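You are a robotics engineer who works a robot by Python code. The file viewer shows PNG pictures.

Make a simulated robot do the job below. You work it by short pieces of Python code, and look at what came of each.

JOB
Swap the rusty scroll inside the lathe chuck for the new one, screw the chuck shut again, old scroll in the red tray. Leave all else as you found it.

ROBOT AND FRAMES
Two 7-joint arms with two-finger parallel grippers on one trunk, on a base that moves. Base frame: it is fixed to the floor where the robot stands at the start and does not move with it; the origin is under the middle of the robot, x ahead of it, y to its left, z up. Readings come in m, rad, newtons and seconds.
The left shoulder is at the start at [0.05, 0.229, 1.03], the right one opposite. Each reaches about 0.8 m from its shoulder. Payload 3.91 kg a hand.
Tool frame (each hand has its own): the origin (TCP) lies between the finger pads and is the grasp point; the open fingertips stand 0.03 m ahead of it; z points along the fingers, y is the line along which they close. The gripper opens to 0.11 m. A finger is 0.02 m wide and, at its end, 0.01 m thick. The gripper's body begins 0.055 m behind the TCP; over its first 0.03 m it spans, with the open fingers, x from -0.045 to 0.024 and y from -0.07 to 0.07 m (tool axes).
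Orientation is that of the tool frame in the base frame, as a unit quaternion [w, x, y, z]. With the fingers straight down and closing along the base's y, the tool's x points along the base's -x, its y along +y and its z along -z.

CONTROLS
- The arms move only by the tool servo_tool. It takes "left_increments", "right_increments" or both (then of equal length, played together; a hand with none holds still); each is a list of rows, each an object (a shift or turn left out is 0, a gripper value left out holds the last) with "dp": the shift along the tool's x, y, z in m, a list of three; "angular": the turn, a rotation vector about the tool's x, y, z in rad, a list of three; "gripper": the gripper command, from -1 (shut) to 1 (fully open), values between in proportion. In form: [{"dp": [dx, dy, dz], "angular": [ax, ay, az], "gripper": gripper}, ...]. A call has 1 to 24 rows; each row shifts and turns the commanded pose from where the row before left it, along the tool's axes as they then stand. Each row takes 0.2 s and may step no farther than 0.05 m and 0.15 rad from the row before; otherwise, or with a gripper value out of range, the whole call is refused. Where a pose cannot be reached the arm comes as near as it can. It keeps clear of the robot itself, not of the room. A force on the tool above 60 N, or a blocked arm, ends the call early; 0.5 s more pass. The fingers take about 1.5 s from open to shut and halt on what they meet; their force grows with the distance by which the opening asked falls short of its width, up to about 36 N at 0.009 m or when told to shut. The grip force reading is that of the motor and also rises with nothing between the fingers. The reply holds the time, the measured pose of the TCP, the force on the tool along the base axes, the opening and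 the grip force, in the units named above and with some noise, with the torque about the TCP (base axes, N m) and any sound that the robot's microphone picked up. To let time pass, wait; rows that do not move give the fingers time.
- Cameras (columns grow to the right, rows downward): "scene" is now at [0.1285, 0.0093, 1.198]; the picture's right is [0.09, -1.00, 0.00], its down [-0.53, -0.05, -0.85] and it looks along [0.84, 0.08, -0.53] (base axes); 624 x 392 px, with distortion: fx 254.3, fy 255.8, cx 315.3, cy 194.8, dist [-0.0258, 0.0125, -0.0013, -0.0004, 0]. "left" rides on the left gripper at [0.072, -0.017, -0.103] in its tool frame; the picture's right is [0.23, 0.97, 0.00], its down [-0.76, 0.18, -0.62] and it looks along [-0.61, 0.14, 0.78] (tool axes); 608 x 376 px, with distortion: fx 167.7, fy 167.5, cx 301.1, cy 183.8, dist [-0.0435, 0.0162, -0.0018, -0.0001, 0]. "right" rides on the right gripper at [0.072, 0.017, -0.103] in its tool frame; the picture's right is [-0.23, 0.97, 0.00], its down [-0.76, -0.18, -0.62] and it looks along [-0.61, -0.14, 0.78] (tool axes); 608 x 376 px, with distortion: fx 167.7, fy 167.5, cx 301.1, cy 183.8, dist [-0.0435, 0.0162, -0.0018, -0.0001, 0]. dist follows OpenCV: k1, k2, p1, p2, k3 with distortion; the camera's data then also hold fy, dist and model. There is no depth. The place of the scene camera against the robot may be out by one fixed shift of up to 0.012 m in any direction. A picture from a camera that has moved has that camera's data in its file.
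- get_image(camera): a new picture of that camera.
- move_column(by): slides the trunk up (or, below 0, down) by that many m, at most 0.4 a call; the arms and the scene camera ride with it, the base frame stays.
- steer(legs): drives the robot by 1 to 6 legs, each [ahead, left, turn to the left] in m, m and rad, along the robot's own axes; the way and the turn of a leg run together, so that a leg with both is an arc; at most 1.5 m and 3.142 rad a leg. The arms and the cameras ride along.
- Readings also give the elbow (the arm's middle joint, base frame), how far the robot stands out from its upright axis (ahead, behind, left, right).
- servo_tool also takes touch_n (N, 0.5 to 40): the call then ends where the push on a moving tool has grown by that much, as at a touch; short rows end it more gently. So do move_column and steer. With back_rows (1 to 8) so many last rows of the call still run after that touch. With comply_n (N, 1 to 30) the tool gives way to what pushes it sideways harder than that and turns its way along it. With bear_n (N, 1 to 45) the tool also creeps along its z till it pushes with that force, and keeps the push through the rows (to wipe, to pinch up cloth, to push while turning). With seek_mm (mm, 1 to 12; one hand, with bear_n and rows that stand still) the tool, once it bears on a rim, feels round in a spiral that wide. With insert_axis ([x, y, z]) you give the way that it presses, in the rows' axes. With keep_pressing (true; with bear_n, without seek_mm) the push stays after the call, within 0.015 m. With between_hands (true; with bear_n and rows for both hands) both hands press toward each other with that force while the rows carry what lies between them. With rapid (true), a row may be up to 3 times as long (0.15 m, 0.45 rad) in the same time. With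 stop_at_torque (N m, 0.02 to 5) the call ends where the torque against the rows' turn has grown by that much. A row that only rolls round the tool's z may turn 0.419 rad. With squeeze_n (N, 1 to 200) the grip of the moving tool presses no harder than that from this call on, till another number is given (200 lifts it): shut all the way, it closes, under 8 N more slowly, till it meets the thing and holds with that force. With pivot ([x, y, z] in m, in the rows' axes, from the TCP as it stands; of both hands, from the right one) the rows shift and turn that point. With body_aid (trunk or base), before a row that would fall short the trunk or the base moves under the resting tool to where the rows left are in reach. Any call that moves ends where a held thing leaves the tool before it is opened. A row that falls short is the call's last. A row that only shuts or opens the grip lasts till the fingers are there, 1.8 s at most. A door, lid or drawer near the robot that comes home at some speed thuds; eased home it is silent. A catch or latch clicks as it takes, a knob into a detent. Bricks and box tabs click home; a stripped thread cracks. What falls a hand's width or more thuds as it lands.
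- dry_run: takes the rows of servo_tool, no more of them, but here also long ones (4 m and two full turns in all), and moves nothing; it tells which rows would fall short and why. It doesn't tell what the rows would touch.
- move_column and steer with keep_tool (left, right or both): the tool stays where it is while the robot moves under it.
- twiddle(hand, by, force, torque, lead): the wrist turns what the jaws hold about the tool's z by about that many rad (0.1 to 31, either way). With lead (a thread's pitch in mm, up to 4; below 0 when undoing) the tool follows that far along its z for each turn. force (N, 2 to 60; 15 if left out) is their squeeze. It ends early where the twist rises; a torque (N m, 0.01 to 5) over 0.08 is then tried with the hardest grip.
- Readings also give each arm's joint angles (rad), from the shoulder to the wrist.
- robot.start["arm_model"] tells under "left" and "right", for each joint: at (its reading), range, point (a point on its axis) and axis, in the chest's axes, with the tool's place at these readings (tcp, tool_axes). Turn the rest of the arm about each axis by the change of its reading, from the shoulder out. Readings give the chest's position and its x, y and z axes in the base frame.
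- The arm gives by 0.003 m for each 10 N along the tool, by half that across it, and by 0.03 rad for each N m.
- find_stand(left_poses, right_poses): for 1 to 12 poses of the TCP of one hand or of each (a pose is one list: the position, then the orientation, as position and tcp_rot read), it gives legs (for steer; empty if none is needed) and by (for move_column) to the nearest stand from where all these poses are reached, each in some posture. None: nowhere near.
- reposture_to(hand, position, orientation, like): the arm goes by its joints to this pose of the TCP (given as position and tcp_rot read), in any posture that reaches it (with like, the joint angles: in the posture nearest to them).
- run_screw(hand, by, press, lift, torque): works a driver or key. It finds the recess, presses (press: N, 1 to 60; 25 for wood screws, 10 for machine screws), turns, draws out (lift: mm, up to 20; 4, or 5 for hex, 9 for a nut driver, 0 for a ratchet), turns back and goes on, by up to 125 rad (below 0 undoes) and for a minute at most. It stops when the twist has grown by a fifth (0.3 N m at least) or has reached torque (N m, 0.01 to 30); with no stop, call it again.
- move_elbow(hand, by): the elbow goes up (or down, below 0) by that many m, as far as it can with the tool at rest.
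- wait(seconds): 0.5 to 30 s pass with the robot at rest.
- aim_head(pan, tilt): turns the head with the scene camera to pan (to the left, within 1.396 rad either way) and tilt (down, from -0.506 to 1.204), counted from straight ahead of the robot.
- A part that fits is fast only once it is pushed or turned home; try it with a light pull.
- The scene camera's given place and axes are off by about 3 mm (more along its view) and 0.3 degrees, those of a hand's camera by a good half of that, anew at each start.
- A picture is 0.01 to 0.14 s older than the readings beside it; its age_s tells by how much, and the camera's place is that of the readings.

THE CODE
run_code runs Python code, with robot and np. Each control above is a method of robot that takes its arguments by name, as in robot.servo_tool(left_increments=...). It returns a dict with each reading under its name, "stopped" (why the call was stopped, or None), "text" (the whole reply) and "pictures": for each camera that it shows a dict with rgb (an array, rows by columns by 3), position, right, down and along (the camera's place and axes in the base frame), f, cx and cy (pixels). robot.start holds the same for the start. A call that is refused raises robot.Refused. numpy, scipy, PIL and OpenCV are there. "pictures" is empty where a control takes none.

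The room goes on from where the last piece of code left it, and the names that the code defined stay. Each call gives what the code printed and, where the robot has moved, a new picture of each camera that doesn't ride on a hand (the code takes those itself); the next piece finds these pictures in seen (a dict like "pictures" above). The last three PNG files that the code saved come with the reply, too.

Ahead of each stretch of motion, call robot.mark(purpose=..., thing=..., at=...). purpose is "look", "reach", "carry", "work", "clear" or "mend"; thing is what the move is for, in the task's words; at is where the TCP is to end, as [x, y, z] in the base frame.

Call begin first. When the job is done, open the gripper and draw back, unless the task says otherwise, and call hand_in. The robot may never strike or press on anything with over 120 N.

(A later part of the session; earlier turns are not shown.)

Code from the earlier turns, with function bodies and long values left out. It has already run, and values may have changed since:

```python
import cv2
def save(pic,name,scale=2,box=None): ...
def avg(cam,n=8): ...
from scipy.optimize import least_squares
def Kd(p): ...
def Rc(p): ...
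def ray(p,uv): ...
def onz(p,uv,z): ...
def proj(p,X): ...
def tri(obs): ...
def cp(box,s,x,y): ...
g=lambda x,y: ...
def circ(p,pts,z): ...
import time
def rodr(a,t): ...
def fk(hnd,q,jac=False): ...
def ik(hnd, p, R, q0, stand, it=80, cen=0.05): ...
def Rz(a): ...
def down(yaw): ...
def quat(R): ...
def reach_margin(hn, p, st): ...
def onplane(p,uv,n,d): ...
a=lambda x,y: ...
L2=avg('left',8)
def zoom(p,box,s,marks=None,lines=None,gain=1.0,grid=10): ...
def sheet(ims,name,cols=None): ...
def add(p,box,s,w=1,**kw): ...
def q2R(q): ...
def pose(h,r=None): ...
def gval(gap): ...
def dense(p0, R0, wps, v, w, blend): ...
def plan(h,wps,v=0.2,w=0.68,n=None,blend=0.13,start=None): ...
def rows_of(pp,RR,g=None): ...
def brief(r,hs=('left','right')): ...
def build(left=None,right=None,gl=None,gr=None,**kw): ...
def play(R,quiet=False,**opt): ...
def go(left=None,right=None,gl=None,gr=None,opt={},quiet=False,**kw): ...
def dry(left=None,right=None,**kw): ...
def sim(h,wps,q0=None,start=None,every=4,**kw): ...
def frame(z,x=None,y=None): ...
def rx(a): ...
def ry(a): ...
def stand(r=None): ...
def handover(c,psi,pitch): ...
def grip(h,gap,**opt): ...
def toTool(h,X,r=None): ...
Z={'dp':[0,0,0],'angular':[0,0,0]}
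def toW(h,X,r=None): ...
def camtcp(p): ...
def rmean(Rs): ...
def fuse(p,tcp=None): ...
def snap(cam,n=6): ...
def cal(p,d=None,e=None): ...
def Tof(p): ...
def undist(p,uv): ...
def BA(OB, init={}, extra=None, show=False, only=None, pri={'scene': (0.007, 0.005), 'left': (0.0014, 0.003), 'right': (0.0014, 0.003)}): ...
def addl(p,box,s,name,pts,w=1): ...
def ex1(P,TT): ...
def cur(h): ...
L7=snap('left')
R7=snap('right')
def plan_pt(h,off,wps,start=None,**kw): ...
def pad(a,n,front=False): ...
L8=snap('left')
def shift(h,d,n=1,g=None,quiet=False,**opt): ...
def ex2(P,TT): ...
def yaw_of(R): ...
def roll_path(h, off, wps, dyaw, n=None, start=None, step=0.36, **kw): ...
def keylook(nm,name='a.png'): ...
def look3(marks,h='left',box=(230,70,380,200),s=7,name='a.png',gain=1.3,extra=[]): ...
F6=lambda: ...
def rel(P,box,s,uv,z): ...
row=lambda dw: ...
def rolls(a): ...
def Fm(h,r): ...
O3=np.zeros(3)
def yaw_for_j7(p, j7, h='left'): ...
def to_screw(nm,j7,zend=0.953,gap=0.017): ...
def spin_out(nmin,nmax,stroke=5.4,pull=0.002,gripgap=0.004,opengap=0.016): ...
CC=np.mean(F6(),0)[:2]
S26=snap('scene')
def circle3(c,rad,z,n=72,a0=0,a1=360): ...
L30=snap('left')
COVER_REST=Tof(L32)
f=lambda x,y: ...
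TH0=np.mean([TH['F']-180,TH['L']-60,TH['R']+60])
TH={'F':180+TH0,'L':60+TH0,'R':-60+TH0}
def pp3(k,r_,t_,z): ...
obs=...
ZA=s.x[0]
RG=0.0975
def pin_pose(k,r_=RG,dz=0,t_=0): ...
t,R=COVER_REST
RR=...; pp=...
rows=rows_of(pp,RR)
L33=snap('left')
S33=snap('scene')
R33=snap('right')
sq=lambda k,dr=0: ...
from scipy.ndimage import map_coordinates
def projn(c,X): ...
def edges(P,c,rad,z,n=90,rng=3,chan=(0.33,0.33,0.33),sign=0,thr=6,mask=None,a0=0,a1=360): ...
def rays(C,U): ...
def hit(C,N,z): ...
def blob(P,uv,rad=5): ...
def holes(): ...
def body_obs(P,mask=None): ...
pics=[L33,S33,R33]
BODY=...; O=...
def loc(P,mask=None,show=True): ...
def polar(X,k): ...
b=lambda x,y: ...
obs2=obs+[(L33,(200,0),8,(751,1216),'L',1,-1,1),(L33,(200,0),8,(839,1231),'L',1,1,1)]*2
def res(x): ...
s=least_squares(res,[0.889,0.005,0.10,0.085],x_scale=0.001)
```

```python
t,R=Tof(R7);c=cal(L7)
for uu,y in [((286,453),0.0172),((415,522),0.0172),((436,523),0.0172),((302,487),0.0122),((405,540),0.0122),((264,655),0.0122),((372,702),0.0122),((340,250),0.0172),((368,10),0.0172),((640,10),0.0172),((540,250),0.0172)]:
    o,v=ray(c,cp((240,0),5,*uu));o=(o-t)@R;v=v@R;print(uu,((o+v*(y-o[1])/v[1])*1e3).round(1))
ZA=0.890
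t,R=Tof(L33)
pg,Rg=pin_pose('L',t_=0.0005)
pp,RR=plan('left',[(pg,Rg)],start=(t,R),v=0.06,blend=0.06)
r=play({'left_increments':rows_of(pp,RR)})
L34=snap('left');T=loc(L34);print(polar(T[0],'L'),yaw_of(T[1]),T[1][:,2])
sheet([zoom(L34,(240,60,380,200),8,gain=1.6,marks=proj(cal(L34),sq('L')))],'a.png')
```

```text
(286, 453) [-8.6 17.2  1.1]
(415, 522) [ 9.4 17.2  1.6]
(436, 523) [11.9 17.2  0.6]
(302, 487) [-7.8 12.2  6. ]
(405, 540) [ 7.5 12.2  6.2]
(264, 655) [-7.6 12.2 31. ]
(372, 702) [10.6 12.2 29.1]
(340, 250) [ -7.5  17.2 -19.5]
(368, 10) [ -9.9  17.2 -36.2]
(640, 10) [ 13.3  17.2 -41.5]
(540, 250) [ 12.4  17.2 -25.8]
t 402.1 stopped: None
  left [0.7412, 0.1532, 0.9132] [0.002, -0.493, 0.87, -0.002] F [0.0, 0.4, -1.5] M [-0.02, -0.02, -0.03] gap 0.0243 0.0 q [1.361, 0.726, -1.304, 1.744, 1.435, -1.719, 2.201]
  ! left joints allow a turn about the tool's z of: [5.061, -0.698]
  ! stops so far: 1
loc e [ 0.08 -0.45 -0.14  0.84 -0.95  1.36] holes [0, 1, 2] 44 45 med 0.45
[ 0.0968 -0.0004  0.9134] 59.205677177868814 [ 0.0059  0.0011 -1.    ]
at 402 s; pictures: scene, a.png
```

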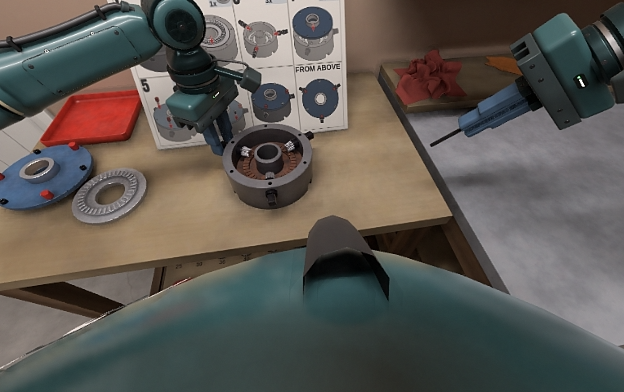

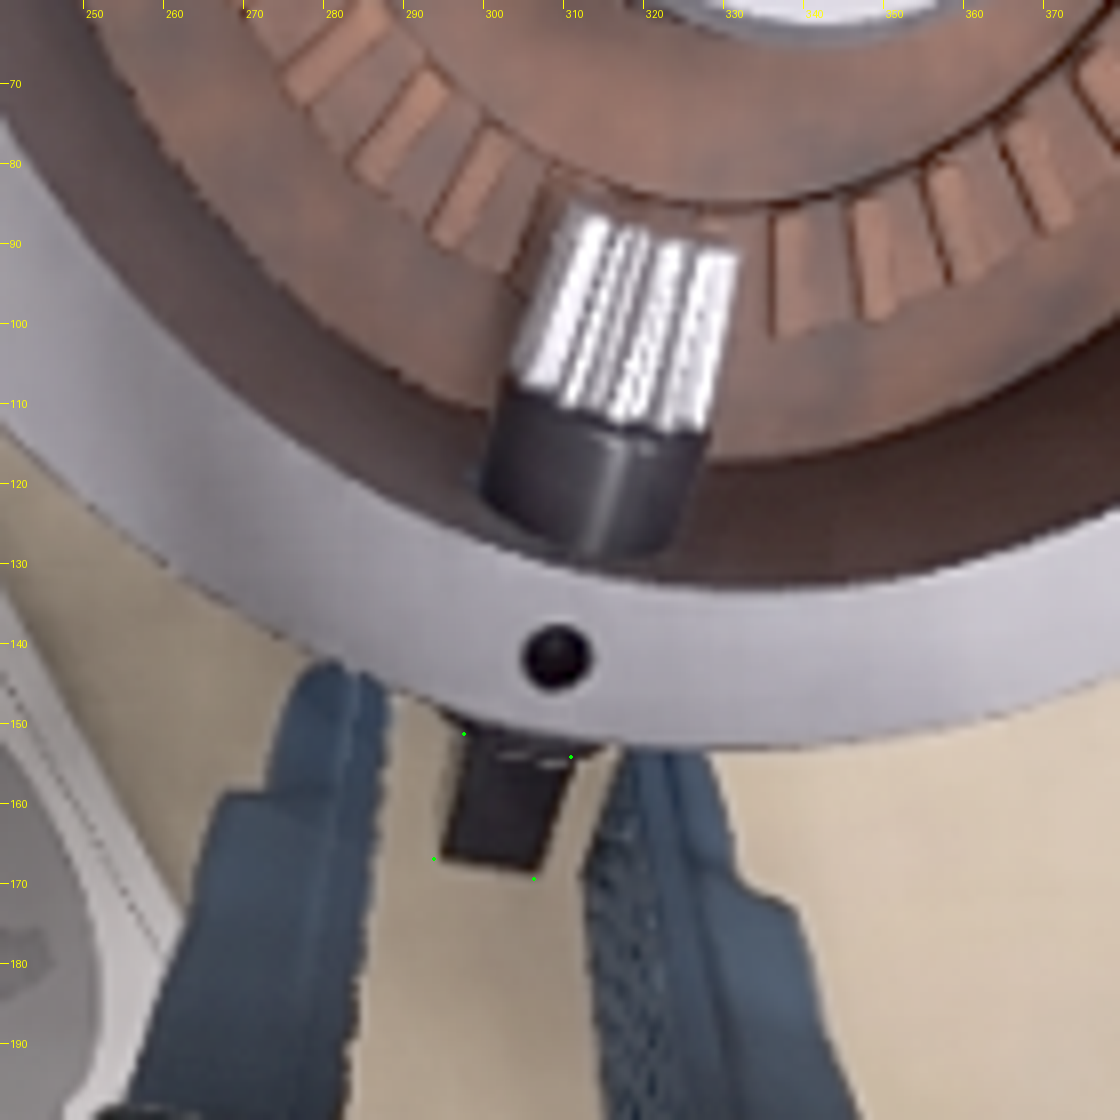

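```python
PIN={}
def radial(k): a=np.radians(TH[k]);return np.array([np.cos(a),np.sin(a),0])
def tangent(k): a=np.radians(TH[k]);return np.array([-np.sin(a),np.cos(a),0])
r=shift('left',0.0009*radial('L')+0.0006*tangent('L'),g=0.016,quiet=True)
r=grip('left',0)
P=snap('left');T=loc(P);print(polar(T[0],'L'),yaw_of(T[1]),T[1][:,2]);PIN['L']=dict(pic=P,T=T)
robot.mark(purpose='work',thing='rear left pinion (draw out)',at=(T[0]+0.048*radial('L')).tolist())
r=shift('left',0.047*radial('L'),n=10,touch_n=12)
P2=snap('left');T=loc(P2);print(polar(T[0],'L'),yaw_of(T[1]),T[1][:,2]);PIN['L']['out']=P2
S=snap('scene')
sheet([zoom(P,(260,50,370,190),6,gain=1.6),zoom(P2,(260,50,370,190),6,gain=1.6),zoom(S,(190,110,270,190),8,gain=1.5)],'a.png')
```

```text
t 403.3 stopped: None
  left [0.7404, 0.1528, 0.9142] [0.002, -0.499, 0.867, -0.001] F [1.6, -0.7, -0.1] M [-0.05, -0.01, 0.03] gap 0.011 35.8 q [1.36, 0.73, -1.302, 1.749, 1.435, -1.719, 2.211]
  ! left joints allow a turn about the tool's z of: [5.061, -0.698]
  ! stops so far: 1
loc e [ 0.05  0.2  -0.77  1.13 -0.63  0.66] holes [0, 1, 2] 44 42 med 0.44
[0.0972 0.0004 0.9136] 59.80073323892322 [ 0.0057  0.0018 -1.    ]
t 405.9 stopped: None
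  left [0.764, 0.1949, 0.9145] [0.001, -0.498, 0.867, -0.001] F [0.2, -0.3, -0.6] M [0.05, 0.0, -0.02] gap 0.011 36.1 q [1.354, 0.805, -1.286, 1.688, 1.431, -1.712, 2.075]
  ! left joints allow a turn about the tool's z of: [5.061, -0.873]
  ! stops so far: 1
loc e [-0.36 -0.05  0.02  0.   -0.26  0.7 ] holes [1] 21 26 med 0.28
[0.1443 0.0009 0.9139] 59.76175805055697 [ 0.0037  0.0008 -1.    ]
at 406 s; pictures: scene, a.png
```

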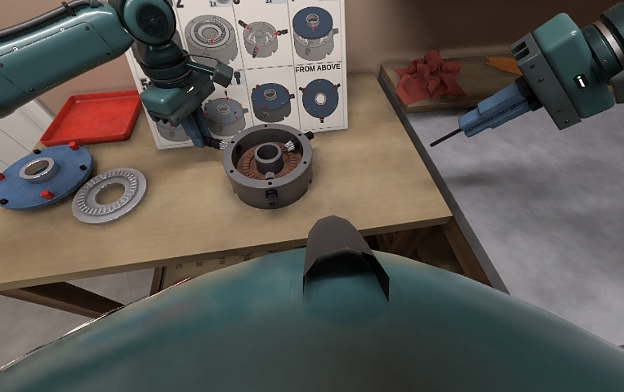

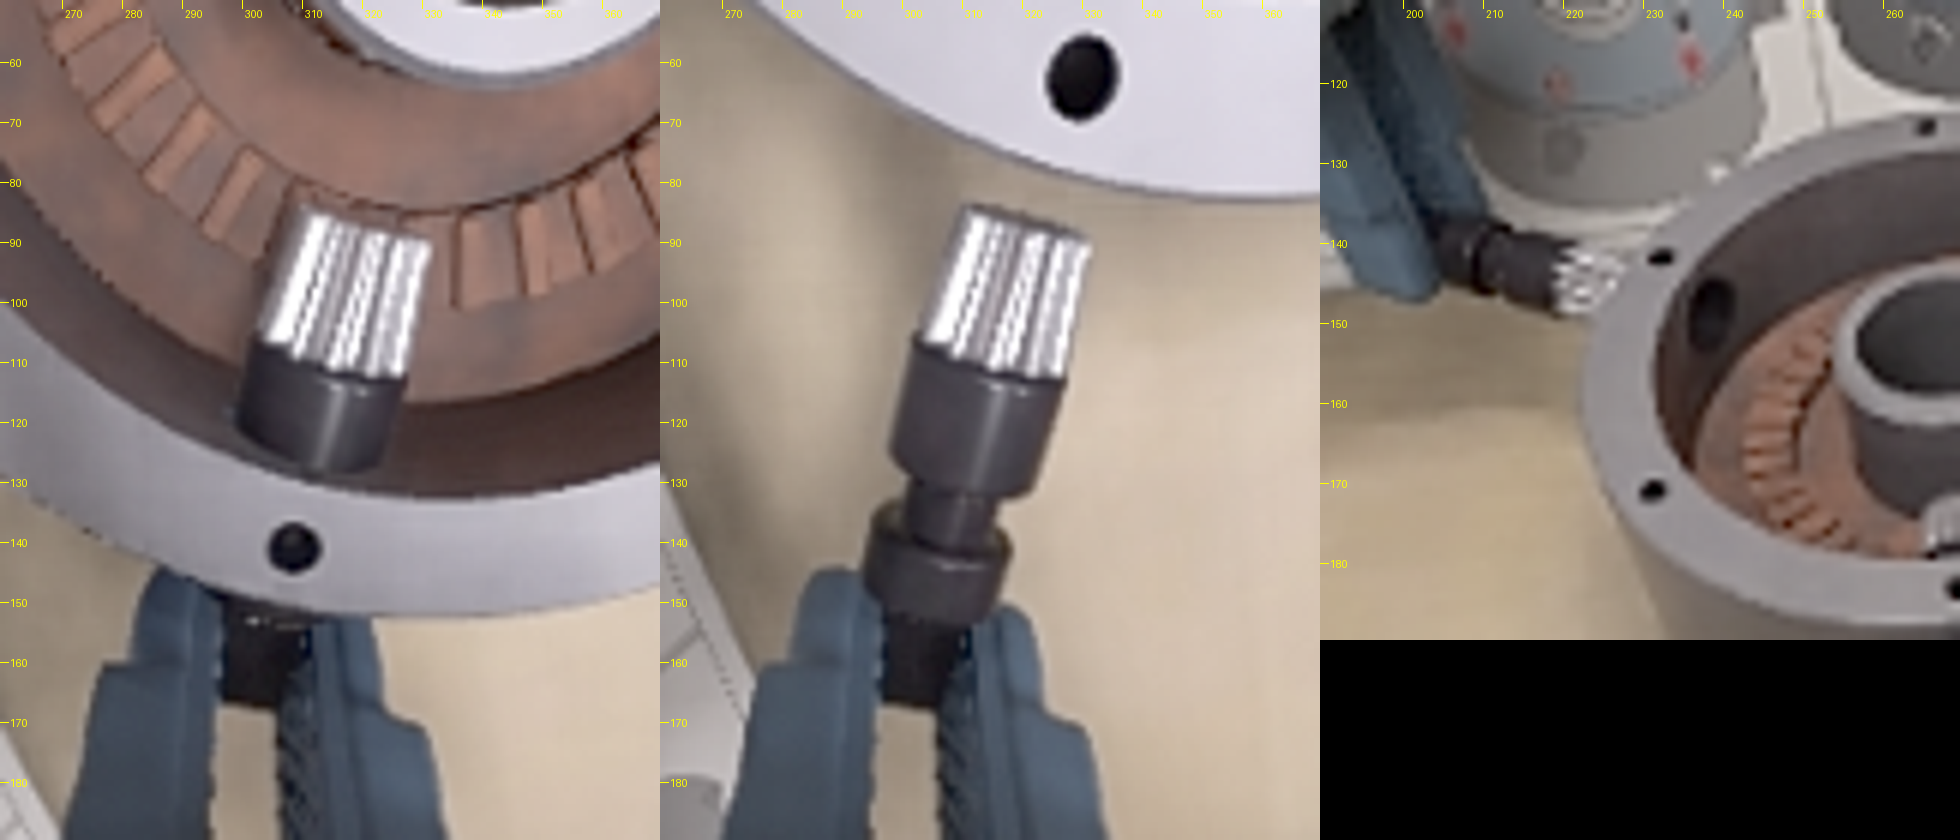

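```python
def lay_pinion(k,xy,yaw,via=None,start=None):
    robot.mark(purpose='carry',thing='pinion (lay it on the bench)',at=[xy[0],xy[1],0.873])
    t,R=start or cur('left')
    w=([via] if via else [])+[(np.r_[xy,0.895],down(yaw)),(np.r_[xy,0.8775],down(yaw))]
    r=go(left=w,start=(t,R),v=0.08,quiet=True)
    r=shift('left',[0,0,-0.009],n=6,touch_n=2.5)
    P=snap('left');PIN[k]['laid']=P;print(Tof(P)[0]);return P
P=lay_pinion('L',np.array([0.725,0.235]),88,start=T)
robot.mark(purpose='clear',thing='rear left pinion',at=[0.725,0.235,0.93])
r=play({'left_increments':[{'gripper':gval(0.0125)},Z,{'gripper':gval(0.024)},Z]})
P2=snap('left')
sheet([zoom(P,(260,50,370,190),6,gain=1.6),zoom(P2,(260,50,370,190),6,gain=1.6)],'a.png')
```

```text
t 410.1 stopped: stopped in row 6 (left hand): the force on the tool changed by as much as was asked; the commanded pose now lies on the row's line, as far along as the tool got
  left [0.725, 0.2366, 0.873] [-0.003, -0.693, 0.721, 0.002] F [0.2, -0.3, 1.2] M [-0.01, -0.01, 0.0] gap 0.011 36.0 q [1.225, 0.974, -1.283, 1.861, 1.393, -1.625, 2.566]
  ! left joints allow a turn about the tool's z of: [5.585, -0.349]
  ! stops so far: 1
  ! stopped in row 6 (left hand): the force on the tool changed by as much as was asked; the commanded pose now lies on the row's line, as far along as the tool got
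[0.7256 0.236  0.873 ]
t 411.4 stopped: None
  left [0.7251, 0.2365, 0.873] [-0.003, -0.693, 0.721, 0.002] F [-0.6, 0.7, -0.5] M [-0.01, 0.04, 0.03] gap 0.0236 0.0 q [1.225, 0.974, -1.283, 1.859, 1.393, -1.625, 2.566]
  ! left joints allow a turn about the tool's z of: [5.585, -0.349]
  ! stops so far: 1
at 411 s; pictures: scene, a.png
```

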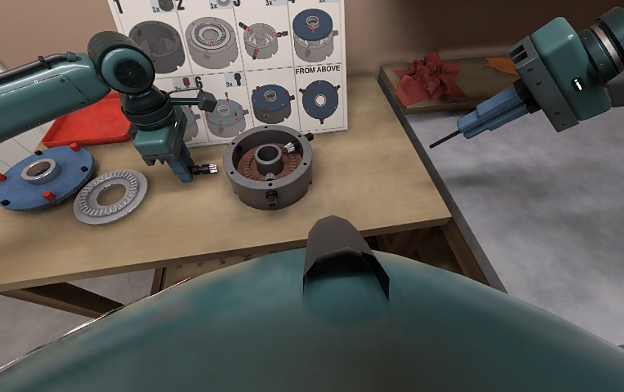

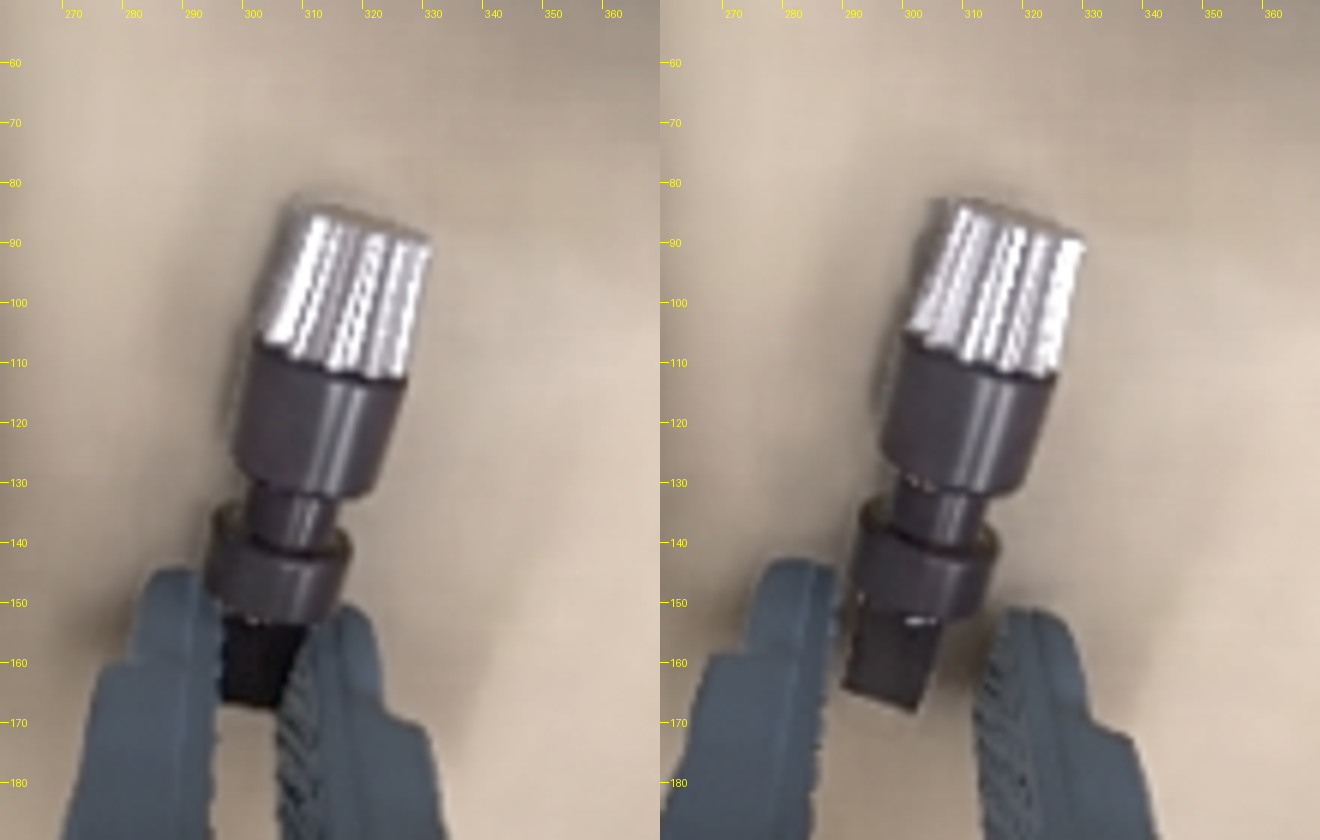

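```python
time.sleep(1.5)
P3=snap('left')
sheet([zoom(P2,(260,50,370,190),6,gain=1.6),zoom(P3,(260,50,370,190),6,gain=1.6)],'a.png')
print(np.abs(P2['rgb'][60:180,280:340].astype(float)-P3['rgb'][60:180,280:340]).mean())
PIN['L']['rest']=P3
print(stand())
for k,yw in [('R',TH['R']),('F',-180)]:
    for rr in (RG,RG+0.05): print(k,ik('left',pin_pose(k,rr)[0],down(yw),[1.4,.4,-1.3,1.5,1.4,-1.7,0 if k=='R' else -1.5],stand()))
print(ik('left',[0.715,-0.09,0.873],down(-88),[1.4,.4,-1.3,1.5,1.4,-1.7,0],stand()))
```

```text
0.6330555555555556
(0.2444, 0.0559, np.float64(-0.1803722554477853), 1.1115)
R (array([ 1.5419,  0.2385, -1.5518,  1.3775,  1.5409, -1.5775,  0.2625]), np.float64(2.9052345828309734e-16), np.float64(1.0860196068099257e-15), array([0.6452, 0.2703, 1.1031]))
R (array([ 1.5292,  0.0594, -1.5241,  1.0923,  1.5136, -1.5911,  0.1552]), np.float64(2.5497484716187523e-16), np.float64(1.808766473098905e-16), array([0.6398, 0.2151, 1.0995]))
F (array([ 1.5749,  0.5614, -1.5999,  2.138 ,  1.5593, -1.5464, -1.3846]), np.float64(2.254873622441467e-16), np.float64(4.530470698528892e-16), array([0.6299, 0.369 , 1.112 ]))
F (array([ 1.5909,  0.524 , -1.6167,  2.2829,  1.5607, -1.5324, -1.2026]), np.float64(1.3383253895372864e-16), np.float64(3.4844085144354805e-16), array([0.6333, 0.3579, 1.1162]))
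(array([ 1.4523,  0.0072, -1.5582,  1.1915,  1.4564, -1.538 , -0.1701]), np.float64(8.121767085755589e-17), np.float64(1.599692790342213e-16), array([0.6345, 0.1995, 1.0751]))
at 411 s; pictures: a.png
```

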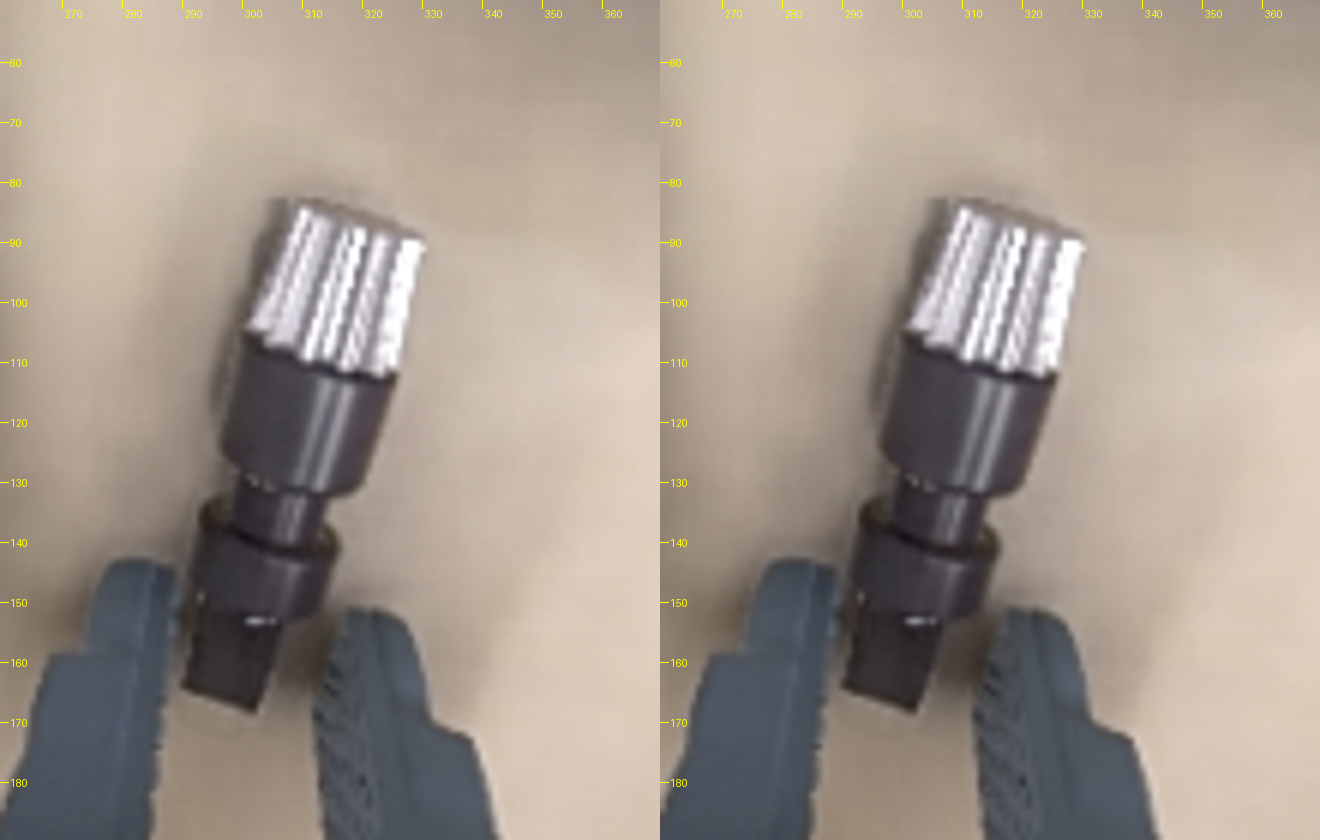

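```python
def hop(tgt,dyaw,gap,up=0.03,ztop=0.955,start=None,v=0.17,gap0=None,via=None):
    t,R=start or cur('left')
    first=[{'dp':[0,0,-up*0.3]},{'dp':[0,0,-up*0.7]}]
    t2=t-up*R[:,2]
    w=[np.r_[t2[:2],max(ztop,t2[2]+0.002)]]+([via] if via is not None else [])+[np.r_[tgt[:2],max(ztop,tgt[2]+0.002)],tgt]
    rows=rows_of(*roll_path('left',O3,w,dyaw,v=v,start=(t2,R),step=0.27),g=gap)
    return play({'left_increments':first+rows},rapid=True)
robot.mark(purpose='reach',thing='rear right pinion',at=pin_pose('R')[0].tolist())
t,R=cur('left')
r=hop(pin_pose('R',dz=0.018)[0],TH['R']-yaw_of(R),0.024,start=(t,R))
P=snap('left');T=loc(P);print(polar(T[0],'R'),yaw_of(T[1]),T[1][:,2])
sheet([zoom(P,(240,60,380,200),7,gain=1.6,marks=proj(cal(P),sq('R')))],'a.png')
```

```text
t 414.9 stopped: None
  left [0.7383, -0.0148, 0.9344] [0.0, 0.506, 0.862, -0.002] F [-0.1, 0.5, -0.5] M [-0.05, 0.0, 0.0] gap 0.0236 0.1 q [1.456, 0.225, -1.363, 1.382, 1.428, -1.723, 0.253]
  ! left joints allow a turn about the tool's z of: [3.142, -2.793]
  ! stops so far: 1
loc e [ 0.21 -0.33 -0.74 -1.39  0.35  2.08] holes [0, 4, 5] 46 46 med 0.35
[ 0.0966 -0.0011  0.934 ] -60.740397003427546 [-0.0006 -0.0055 -1.    ]
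at 415 s; pictures: scene, a.png
```

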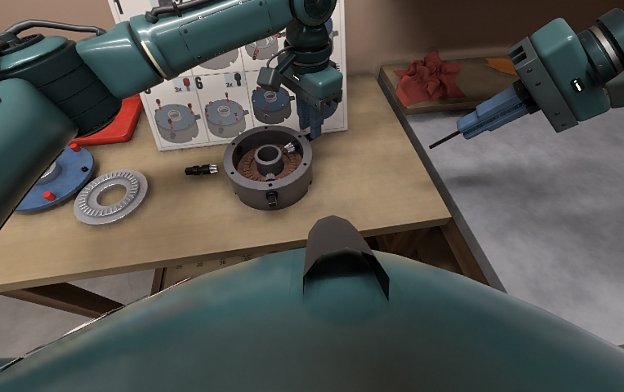

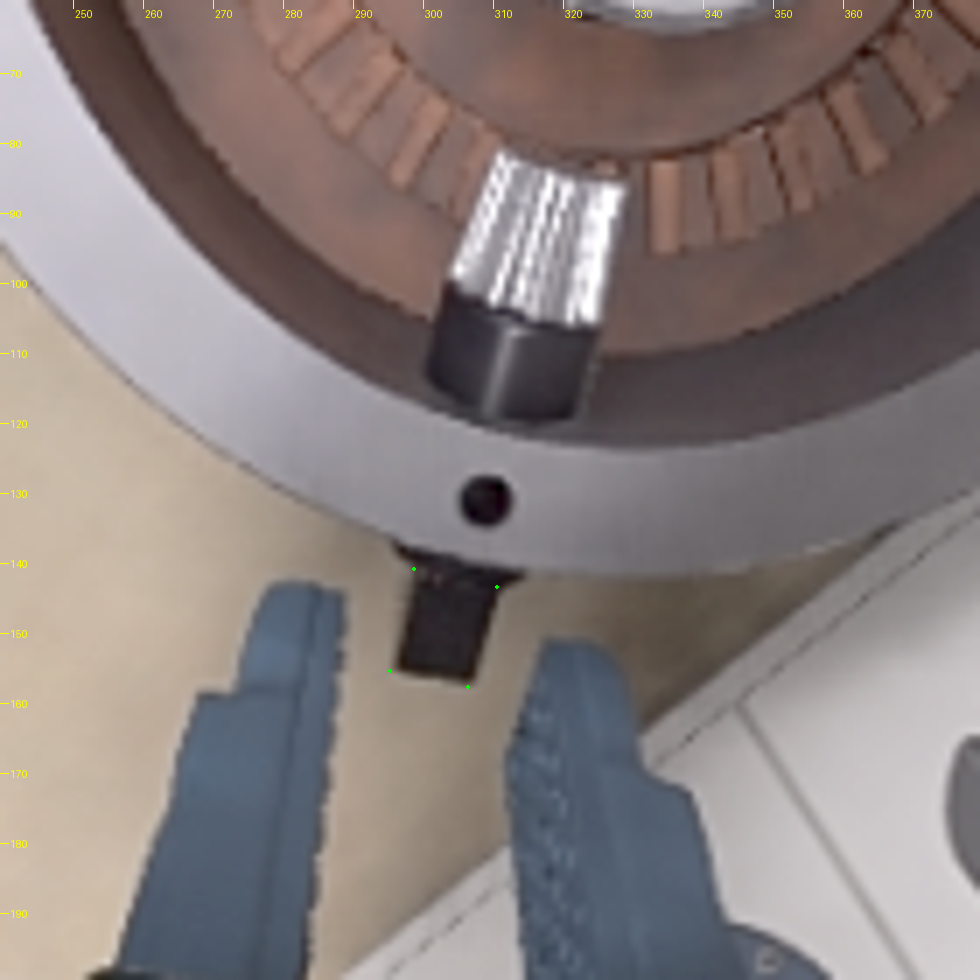

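```python
def take_pinion(k,T):
    pg=pp3(k,0.0975,0.0004,0.9136);Rg=pin_pose(k)[1]
    pp,RR=plan('left',[(pg,Rg)],start=T,v=0.06,blend=0.06)
    r=play({'left_increments':rows_of(pp,RR,g=0.02)+[Z,{'gripper':-1}]})
    P=snap('left');T=loc(P);print(polar(T[0],k),yaw_of(T[1]),T[1][:,2]);PIN[k]=dict(pic=P,T=T)
    assert 0.009<r['left_finger_gap']<0.0125
    robot.mark(purpose='work',thing='pinion (draw out)',at=(T[0]+0.047*radial(k)).tolist())
    r=shift('left',0.047*radial(k),n=10,touch_n=12)
    P2=snap('left');T=loc(P2);print(polar(T[0],k),yaw_of(T[1]),T[1][:,2]);PIN[k]['out']=P2
    assert not r['stopped']
    return T
def let_go_pinion(k):
    robot.mark(purpose='clear',thing='pinion',at=(pose('left')[0]+[0,0,0.06]).tolist())
    r=play({'left_increments':[{'gripper':gval(0.0125)},Z,{'gripper':gval(0.024)},Z]},quiet=True)
    PIN[k]['rest']=snap('left')
    sheet([zoom(PIN[k][n],(270,50,360,190),5,gain=1.6) for n in ('pic','out','laid','rest')],'a.png')
T=take_pinion('R',T)
P=lay_pinion('R',np.array([0.722,-0.092]),-86,start=T)
let_go_pinion('R')
```

```text
t 416.5 stopped: None
  left [0.7399, -0.0156, 0.915] [0.0, 0.503, 0.864, 0.001] F [-2.1, -0.7, -0.6] M [-0.03, 0.01, 0.01] gap 0.0111 36.0 q [1.426, 0.216, -1.382, 1.365, 1.398, -1.696, 0.251]
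  ! left joints allow a turn about the tool's z of: [3.142, -2.793]
  ! stops so far: 1
loc e [ 0.02  0.42 -0.87 -1.02  0.07  3.06] holes [0, 4, 5] 44 43 med 0.38
[0.0983 0.0003 0.9141] -60.26315363172328 [ 0.0008  0.0003 -1.    ]
t 418.9 stopped: None
  left [0.763, -0.0574, 0.9127] [0.001, 0.503, 0.864, 0.002] F [-0.3, 0.8, 0.4] M [-0.03, -0.02, 0.01] gap 0.0111 35.9 q [1.445, 0.051, -1.388, 1.094, 1.375, -1.672, 0.15]
  ! left joints allow a turn about the tool's z of: [3.142, -2.793]
  ! stops so far: 1
loc e [ 0.12  0.55 -0.34 -0.56  0.25  1.2 ] holes [5] 20 25 med 0.33
[0.1454 0.0002 0.9121] -60.36275217784353 [ 0.0025  0.0021 -1.    ]
t 422.3 stopped: stopped in row 5 (left hand): the force on the tool changed by as much as was asked; the commanded pose now lies on the row's line, as far along as the tool got
  left [0.7231, -0.0921, 0.875] [-0.002, 0.682, 0.732, 0.0] F [0.9, 0.2, 0.5] M [0.01, -0.03, -0.01] gap 0.0111 36.1 q [1.391, -0.019, -1.454, 1.134, 1.36, -1.604, -0.178]
  ! left joints allow a turn about the tool's z of: [2.793, -3.491]
  ! stops so far: 1
  ! stopped in row 5 (left hand): the force on the tool changed by as much as was asked; the commanded pose now lies on the row's line, as far along as the tool got
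[ 0.7228 -0.0921  0.875 ]
at 424 s; pictures: scene, a.png
```

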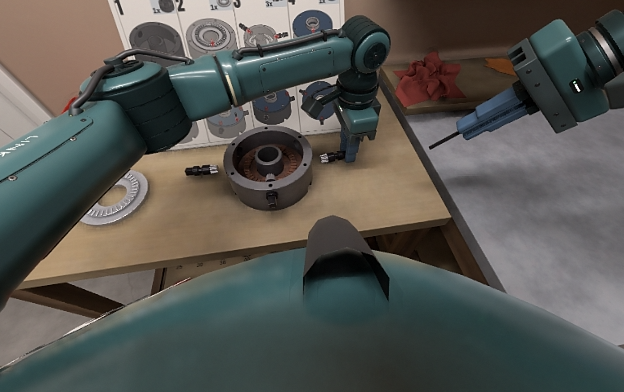

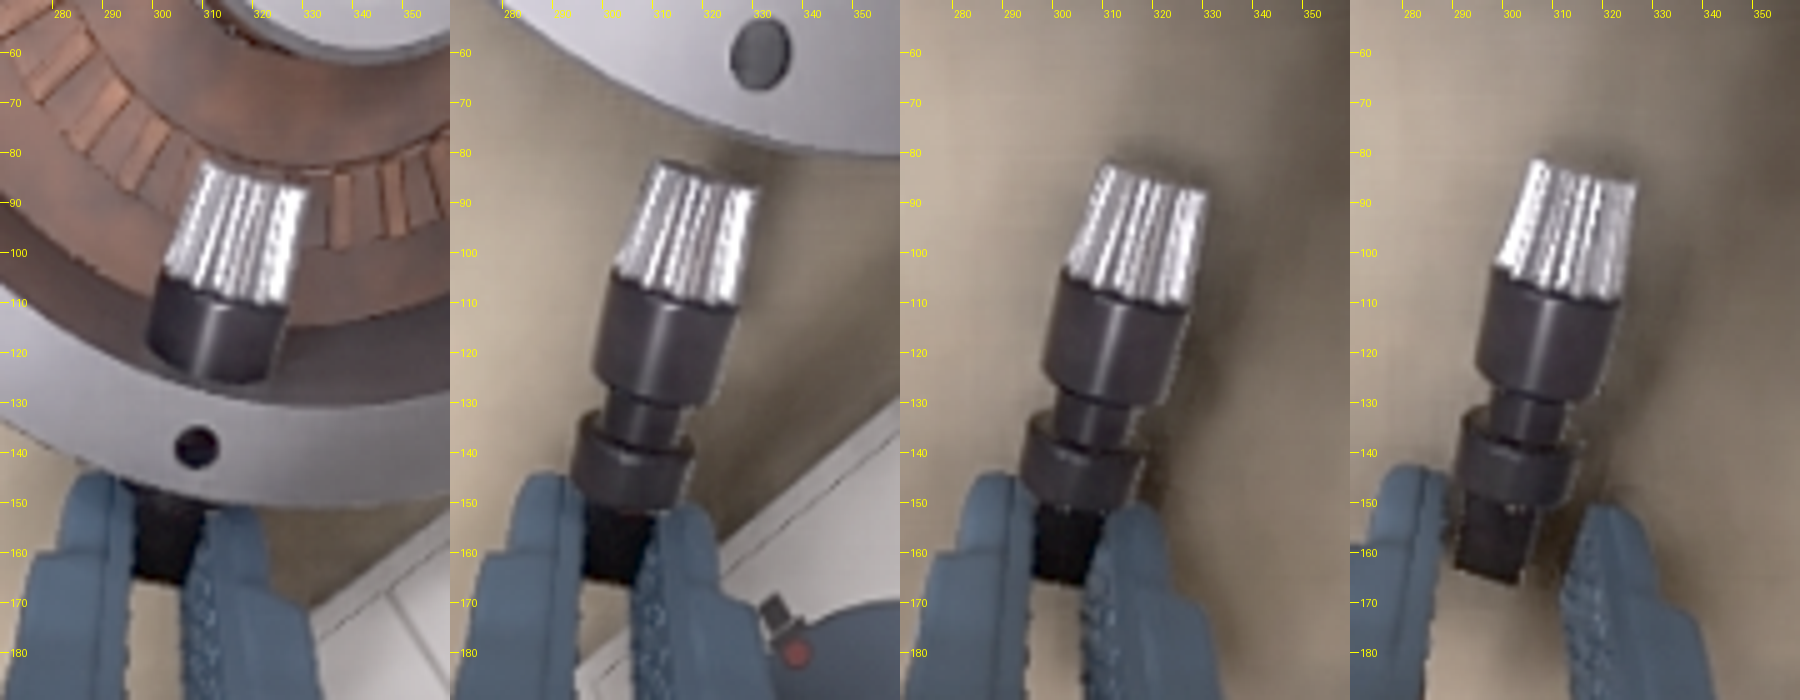

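```python
robot.mark(purpose='reach',thing='front pinion',at=pin_pose('F')[0].tolist())
t,R=cur('left')
r=hop(pin_pose('F',dz=0.018)[0],TH['F']-360-yaw_of(R),0.024,start=(t,R),ztop=0.95)
P=snap('left');T=loc(P);print(polar(T[0],'F'),yaw_of(T[1]),T[1][:,2])
sheet([zoom(P,(240,60,380,200),7,gain=1.6,marks=proj(cal(P),sq('F')))],'a.png')
```

```text
t 426.7 stopped: None
  left [0.5944, 0.071, 0.9311] [0.001, 1.0, -0.005, 0.002] F [-0.1, 0.8, -0.1] M [0.0, -0.02, 0.0] gap 0.0237 0.1 q [1.407, 0.545, -1.37, 2.142, 1.51, -1.74, -1.395]
  ! left joints allow a turn about the tool's z of: [1.571, -4.363]
  ! stops so far: 1
loc e [-0.86  0.33 -0.15  0.26  1.11  0.47] holes [2, 3, 4] 44 42 med 0.42
[ 0.0977 -0.0015  0.9303] 179.48772249594225 [ 0.002  -0.0021 -1.    ]
at 427 s; pictures: scene, a.png
```

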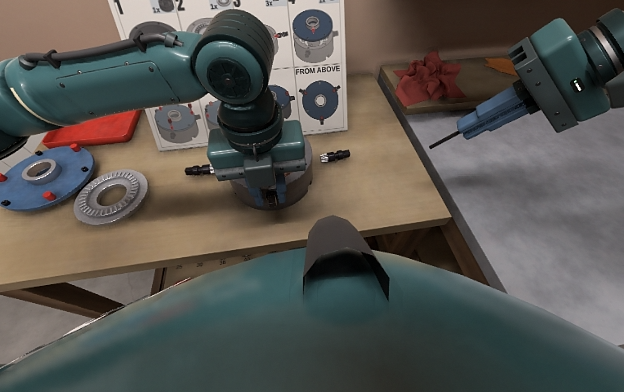

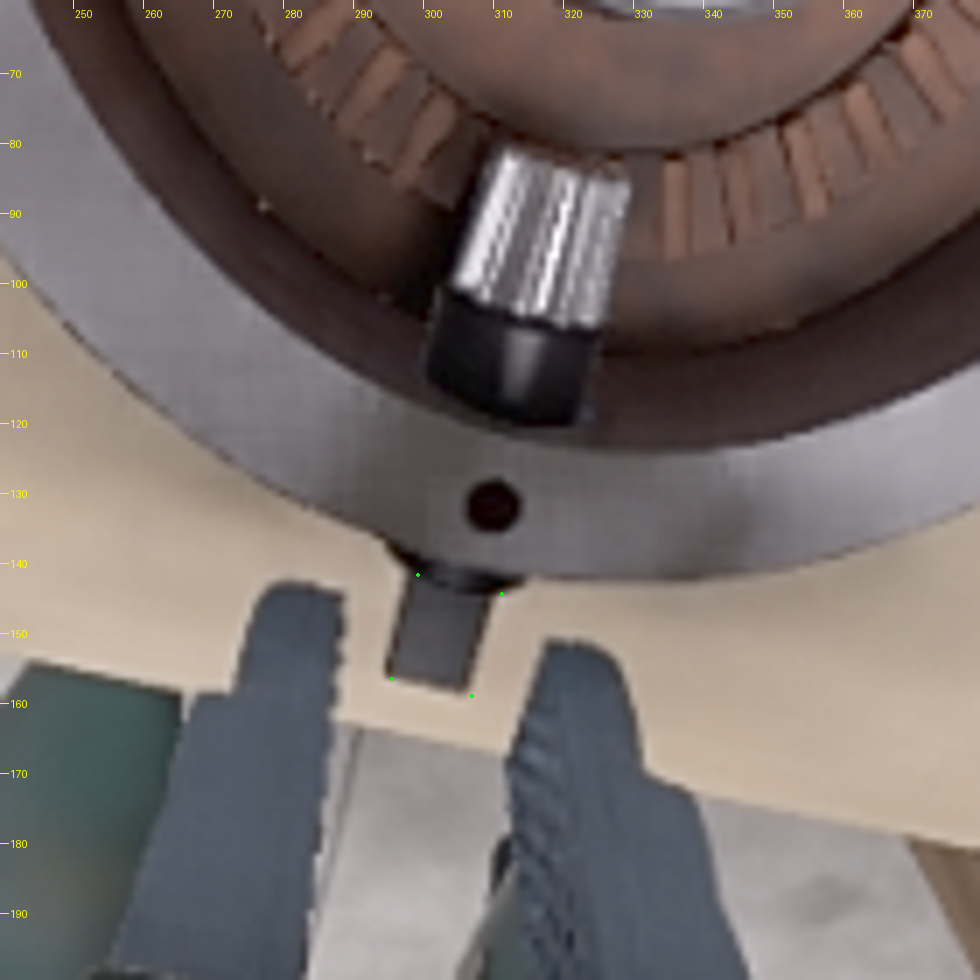

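```python
T=(T[0]+0.0008*tangent('F'),T[1])
T=take_pinion('F',T)
P=lay_pinion('F',np.array([0.592,0.185]),-178,via=(np.array([0.552,0.135,0.908]),down(-179)),start=T)
let_go_pinion('F')
S35=snap('scene');sheet([zoom(S35,(120,110,360,230),6,gain=1.3)],'b.png')
```

```text
t 428.4 stopped: None
  left [0.5933, 0.0701, 0.9152] [0.001, 1.0, -0.004, 0.001] F [-0.2, -0.6, 0.0] M [-0.01, 0.0, -0.03] gap 0.0113 36.0 q [1.377, 0.543, -1.396, 2.136, 1.468, -1.719, -1.398]
  ! left joints allow a turn about the tool's z of: [1.571, -4.363]
  ! stops so far: 1
loc e [ 0.55  0.28 -0.47  0.01  1.1   0.51] holes [2, 3, 4] 41 42 med 0.51
[0.0973 0.0002 0.9142] 179.57119438752326 [-0.0004 -0.0017 -1.    ]
t 430.8 stopped: None
  left [0.5467, 0.0692, 0.9147] [0.001, 1.0, -0.003, 0.001] F [-0.1, -0.8, 0.2] M [0.0, 0.04, 0.02] gap 0.0113 36.5 q [1.377, 0.51, -1.424, 2.271, 1.473, -1.717, -1.227]
  ! left joints allow a turn about the tool's z of: [1.745, -4.189]
  ! stops so far: 1
loc e [ 0.54  0.4   0.21  0.13 -0.01  0.77] holes [3] 20 26 med 0.25
[0.144  0.0007 0.9145] 179.6099300973518 [-0.0001 -0.0016 -1.    ]
t 434.9 stopped: stopped in row 4 (left hand): the force on the tool changed by as much as was asked; the commanded pose now lies on the row's line, as far along as the tool got
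  left [0.5908, 0.1843, 0.8744] [0.0, 1.0, 0.017, 0.001] F [0.5, -0.5, 0.5] M [-0.01, 0.0, -0.04] gap 0.0113 36.2 q [1.262, 0.981, -1.429, 2.34, 1.363, -1.604, -1.583]
  ! left joints allow a turn about the tool's z of: [1.396, -4.712]
  ! stops so far: 1
  ! stopped in row 4 (left hand): the force on the tool changed by as much as was asked; the commanded pose now lies on the row's line, as far along as the tool got
[0.5914 0.1848 0.8741]
at 436 s; pictures: scene, a.png, b.png
```

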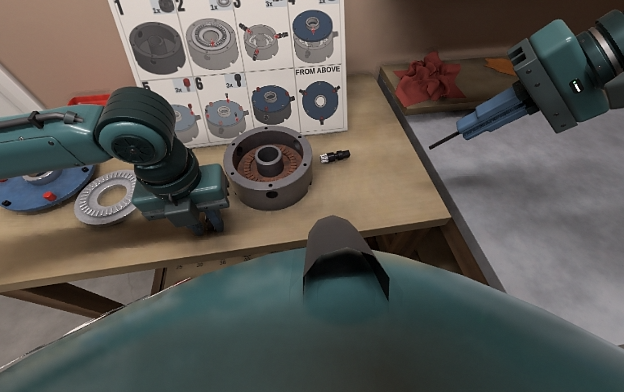

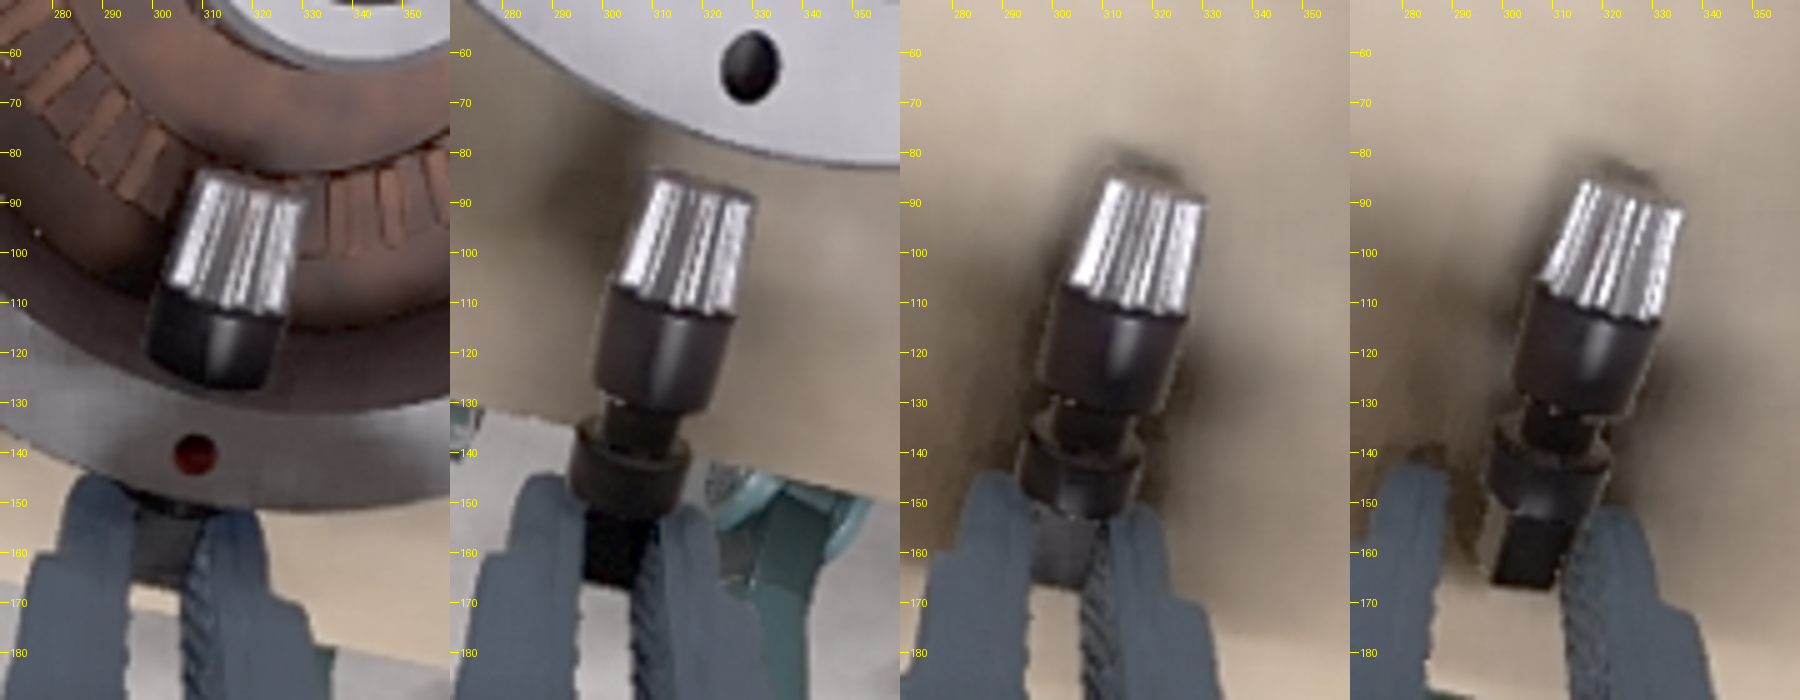

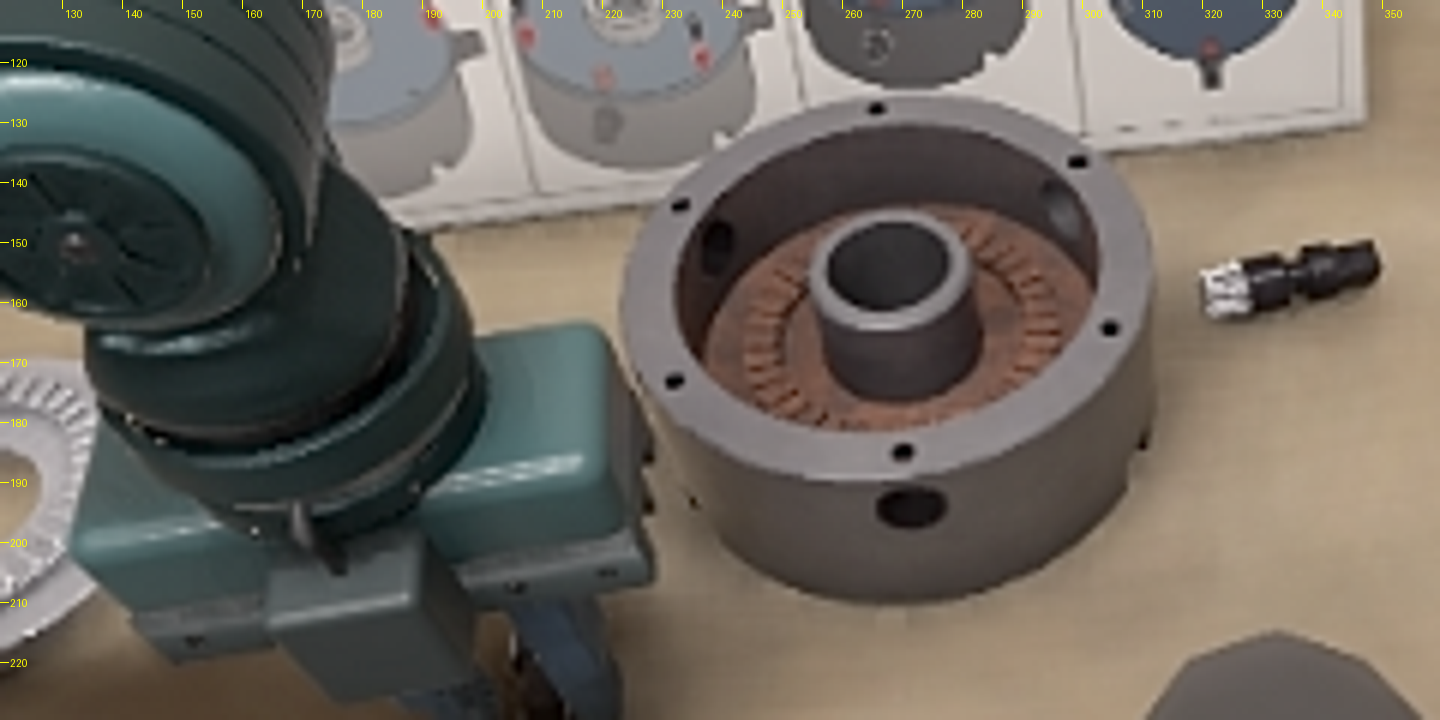

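```python
P3=snap('left');print('pinion moved',np.abs(PIN['F']['rest']['rgb'][60:180,280:340].astype(float)-P3['rgb'][60:180,280:340]).mean());PIN['F']['rest']=P3
sheet([zoom(L2,(355,145,450,215),10),zoom(S26,(35,85,150,155),8)],'a.png')
sheet([zoom(L30,(100,115,240,235),7)],'b.png')
# new scroll: plate rim and hole, seen from three places
SC=np.array([0.6912,0.3708]);pics=[L8,L2,S26,L30]
x=np.array([*SC,0.8483,0.0635,0.0255])
for it in range(3):
    E=[(edges(p,x[:2],x[3],x[2],chan=(-0.3,0,1),sign=-1,thr=8),edges(p,x[:2],x[4],x[2],chan=(-0.3,0,1),sign=1,thr=8)) for p in pics]
    N=[[rays(p,e) if len(e) else None for e in ee] for p,ee in zip(pics,E)]
    def res(y):
        r=[]
        for k,p in enumerate(pics):
            e=y[5+3*k:8+3*k];C=cal(p,e=np.r_[e,0,0,0])
            for j in range(2):
                if N[k][j] is not None: r+=list((np.linalg.norm(hit(C,N[k][j],y[2])[:,:2]-y[:2],axis=1)-y[3+j])/0.001)
            r+=list(e/0.0007)
        return np.array(r)
    s=least_squares(res,np.r_[x,np.zeros(12)],loss='cauchy',x_scale=0.001);x=s.x[:5]
print('new scroll',x,s.x[5:]*1e3);NS=x.copy()
for z in (0.854,0.857,0.860):
    print(z,[np.linalg.norm(onz(cal(L30),cp((130,0),9,*uu),z)[:2]-x[:2]).round(4) for uu in [(400,68),(640,245),(880,305),(1150,215),(1305,35)]],[np.linalg.norm(onz(cal(L30),cp((130,0),9,*uu),z)[:2]-x[:2]).round(4) for uu in [(570,10),(750,112),(880,128),(1050,65)]],
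      [np.linalg.norm(onz(cal(L8),cp((300,68),12,*uu),z)[:2]-x[:2]).round(4) for uu in [(640,232),(200,645),(570,1020),(992,575)]],[np.linalg.norm(onz(cal(L8),cp((300,68),12,*uu),z)[:2]-x[:2]).round(4) for uu in [(620,328),(272,645),(570,950),(900,585)]])
```

```text
pinion moved 2.875601851851852
new scroll [0.693  0.3715 0.8479 0.0632 0.0255] [-0.4808  0.1709  0.1279 -0.0402 -0.0826  0.2054  0.1642 -0.0618 -0.4195  0.2349 -0.0185 -0.0042]
0.854 [np.float64(0.0494), np.float64(0.0496), np.float64(0.0494), np.float64(0.0494), np.float64(0.0493)] [np.float64(0.0385), np.float64(0.0391), np.float64(0.0392), np.float64(0.0392)] [np.float64(0.0485), np.float64(0.0492), np.float64(0.051), np.float64(0.0501)] [np.float64(0.0387), np.float64(0.0402), np.float64(0.0401), np.float64(0.0389)]
0.857 [np.float64(0.0487), np.float64(0.0494), np.float64(0.0496), np.float64(0.0499), np.float64(0.0499)] [np.float64(0.0383), np.float64(0.0393), np.float64(0.0397), np.float64(0.0399)] [np.float64(0.0489), np.float64(0.0495), np.float64(0.0493), np.float64(0.0489)] [np.float64(0.0393), np.float64(0.0406), np.float64(0.0385), np.float64(0.0379)]
0.86 [np.float64(0.048), np.float64(0.0492), np.float64(0.0498), np.float64(0.0504), np.float64(0.0505)] [np.float64(0.0381), np.float64(0.0396), np.float64(0.0402), np.float64(0.0406)] [np.float64(0.0494), np.float64(0.0499), np.float64(0.0477), np.float64(0.0478)] [np.float64(0.0399), np.float64(0.041), np.float64(0.037), np.float64(0.0369)]
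at 436 s; pictures: a.png, b.png
```

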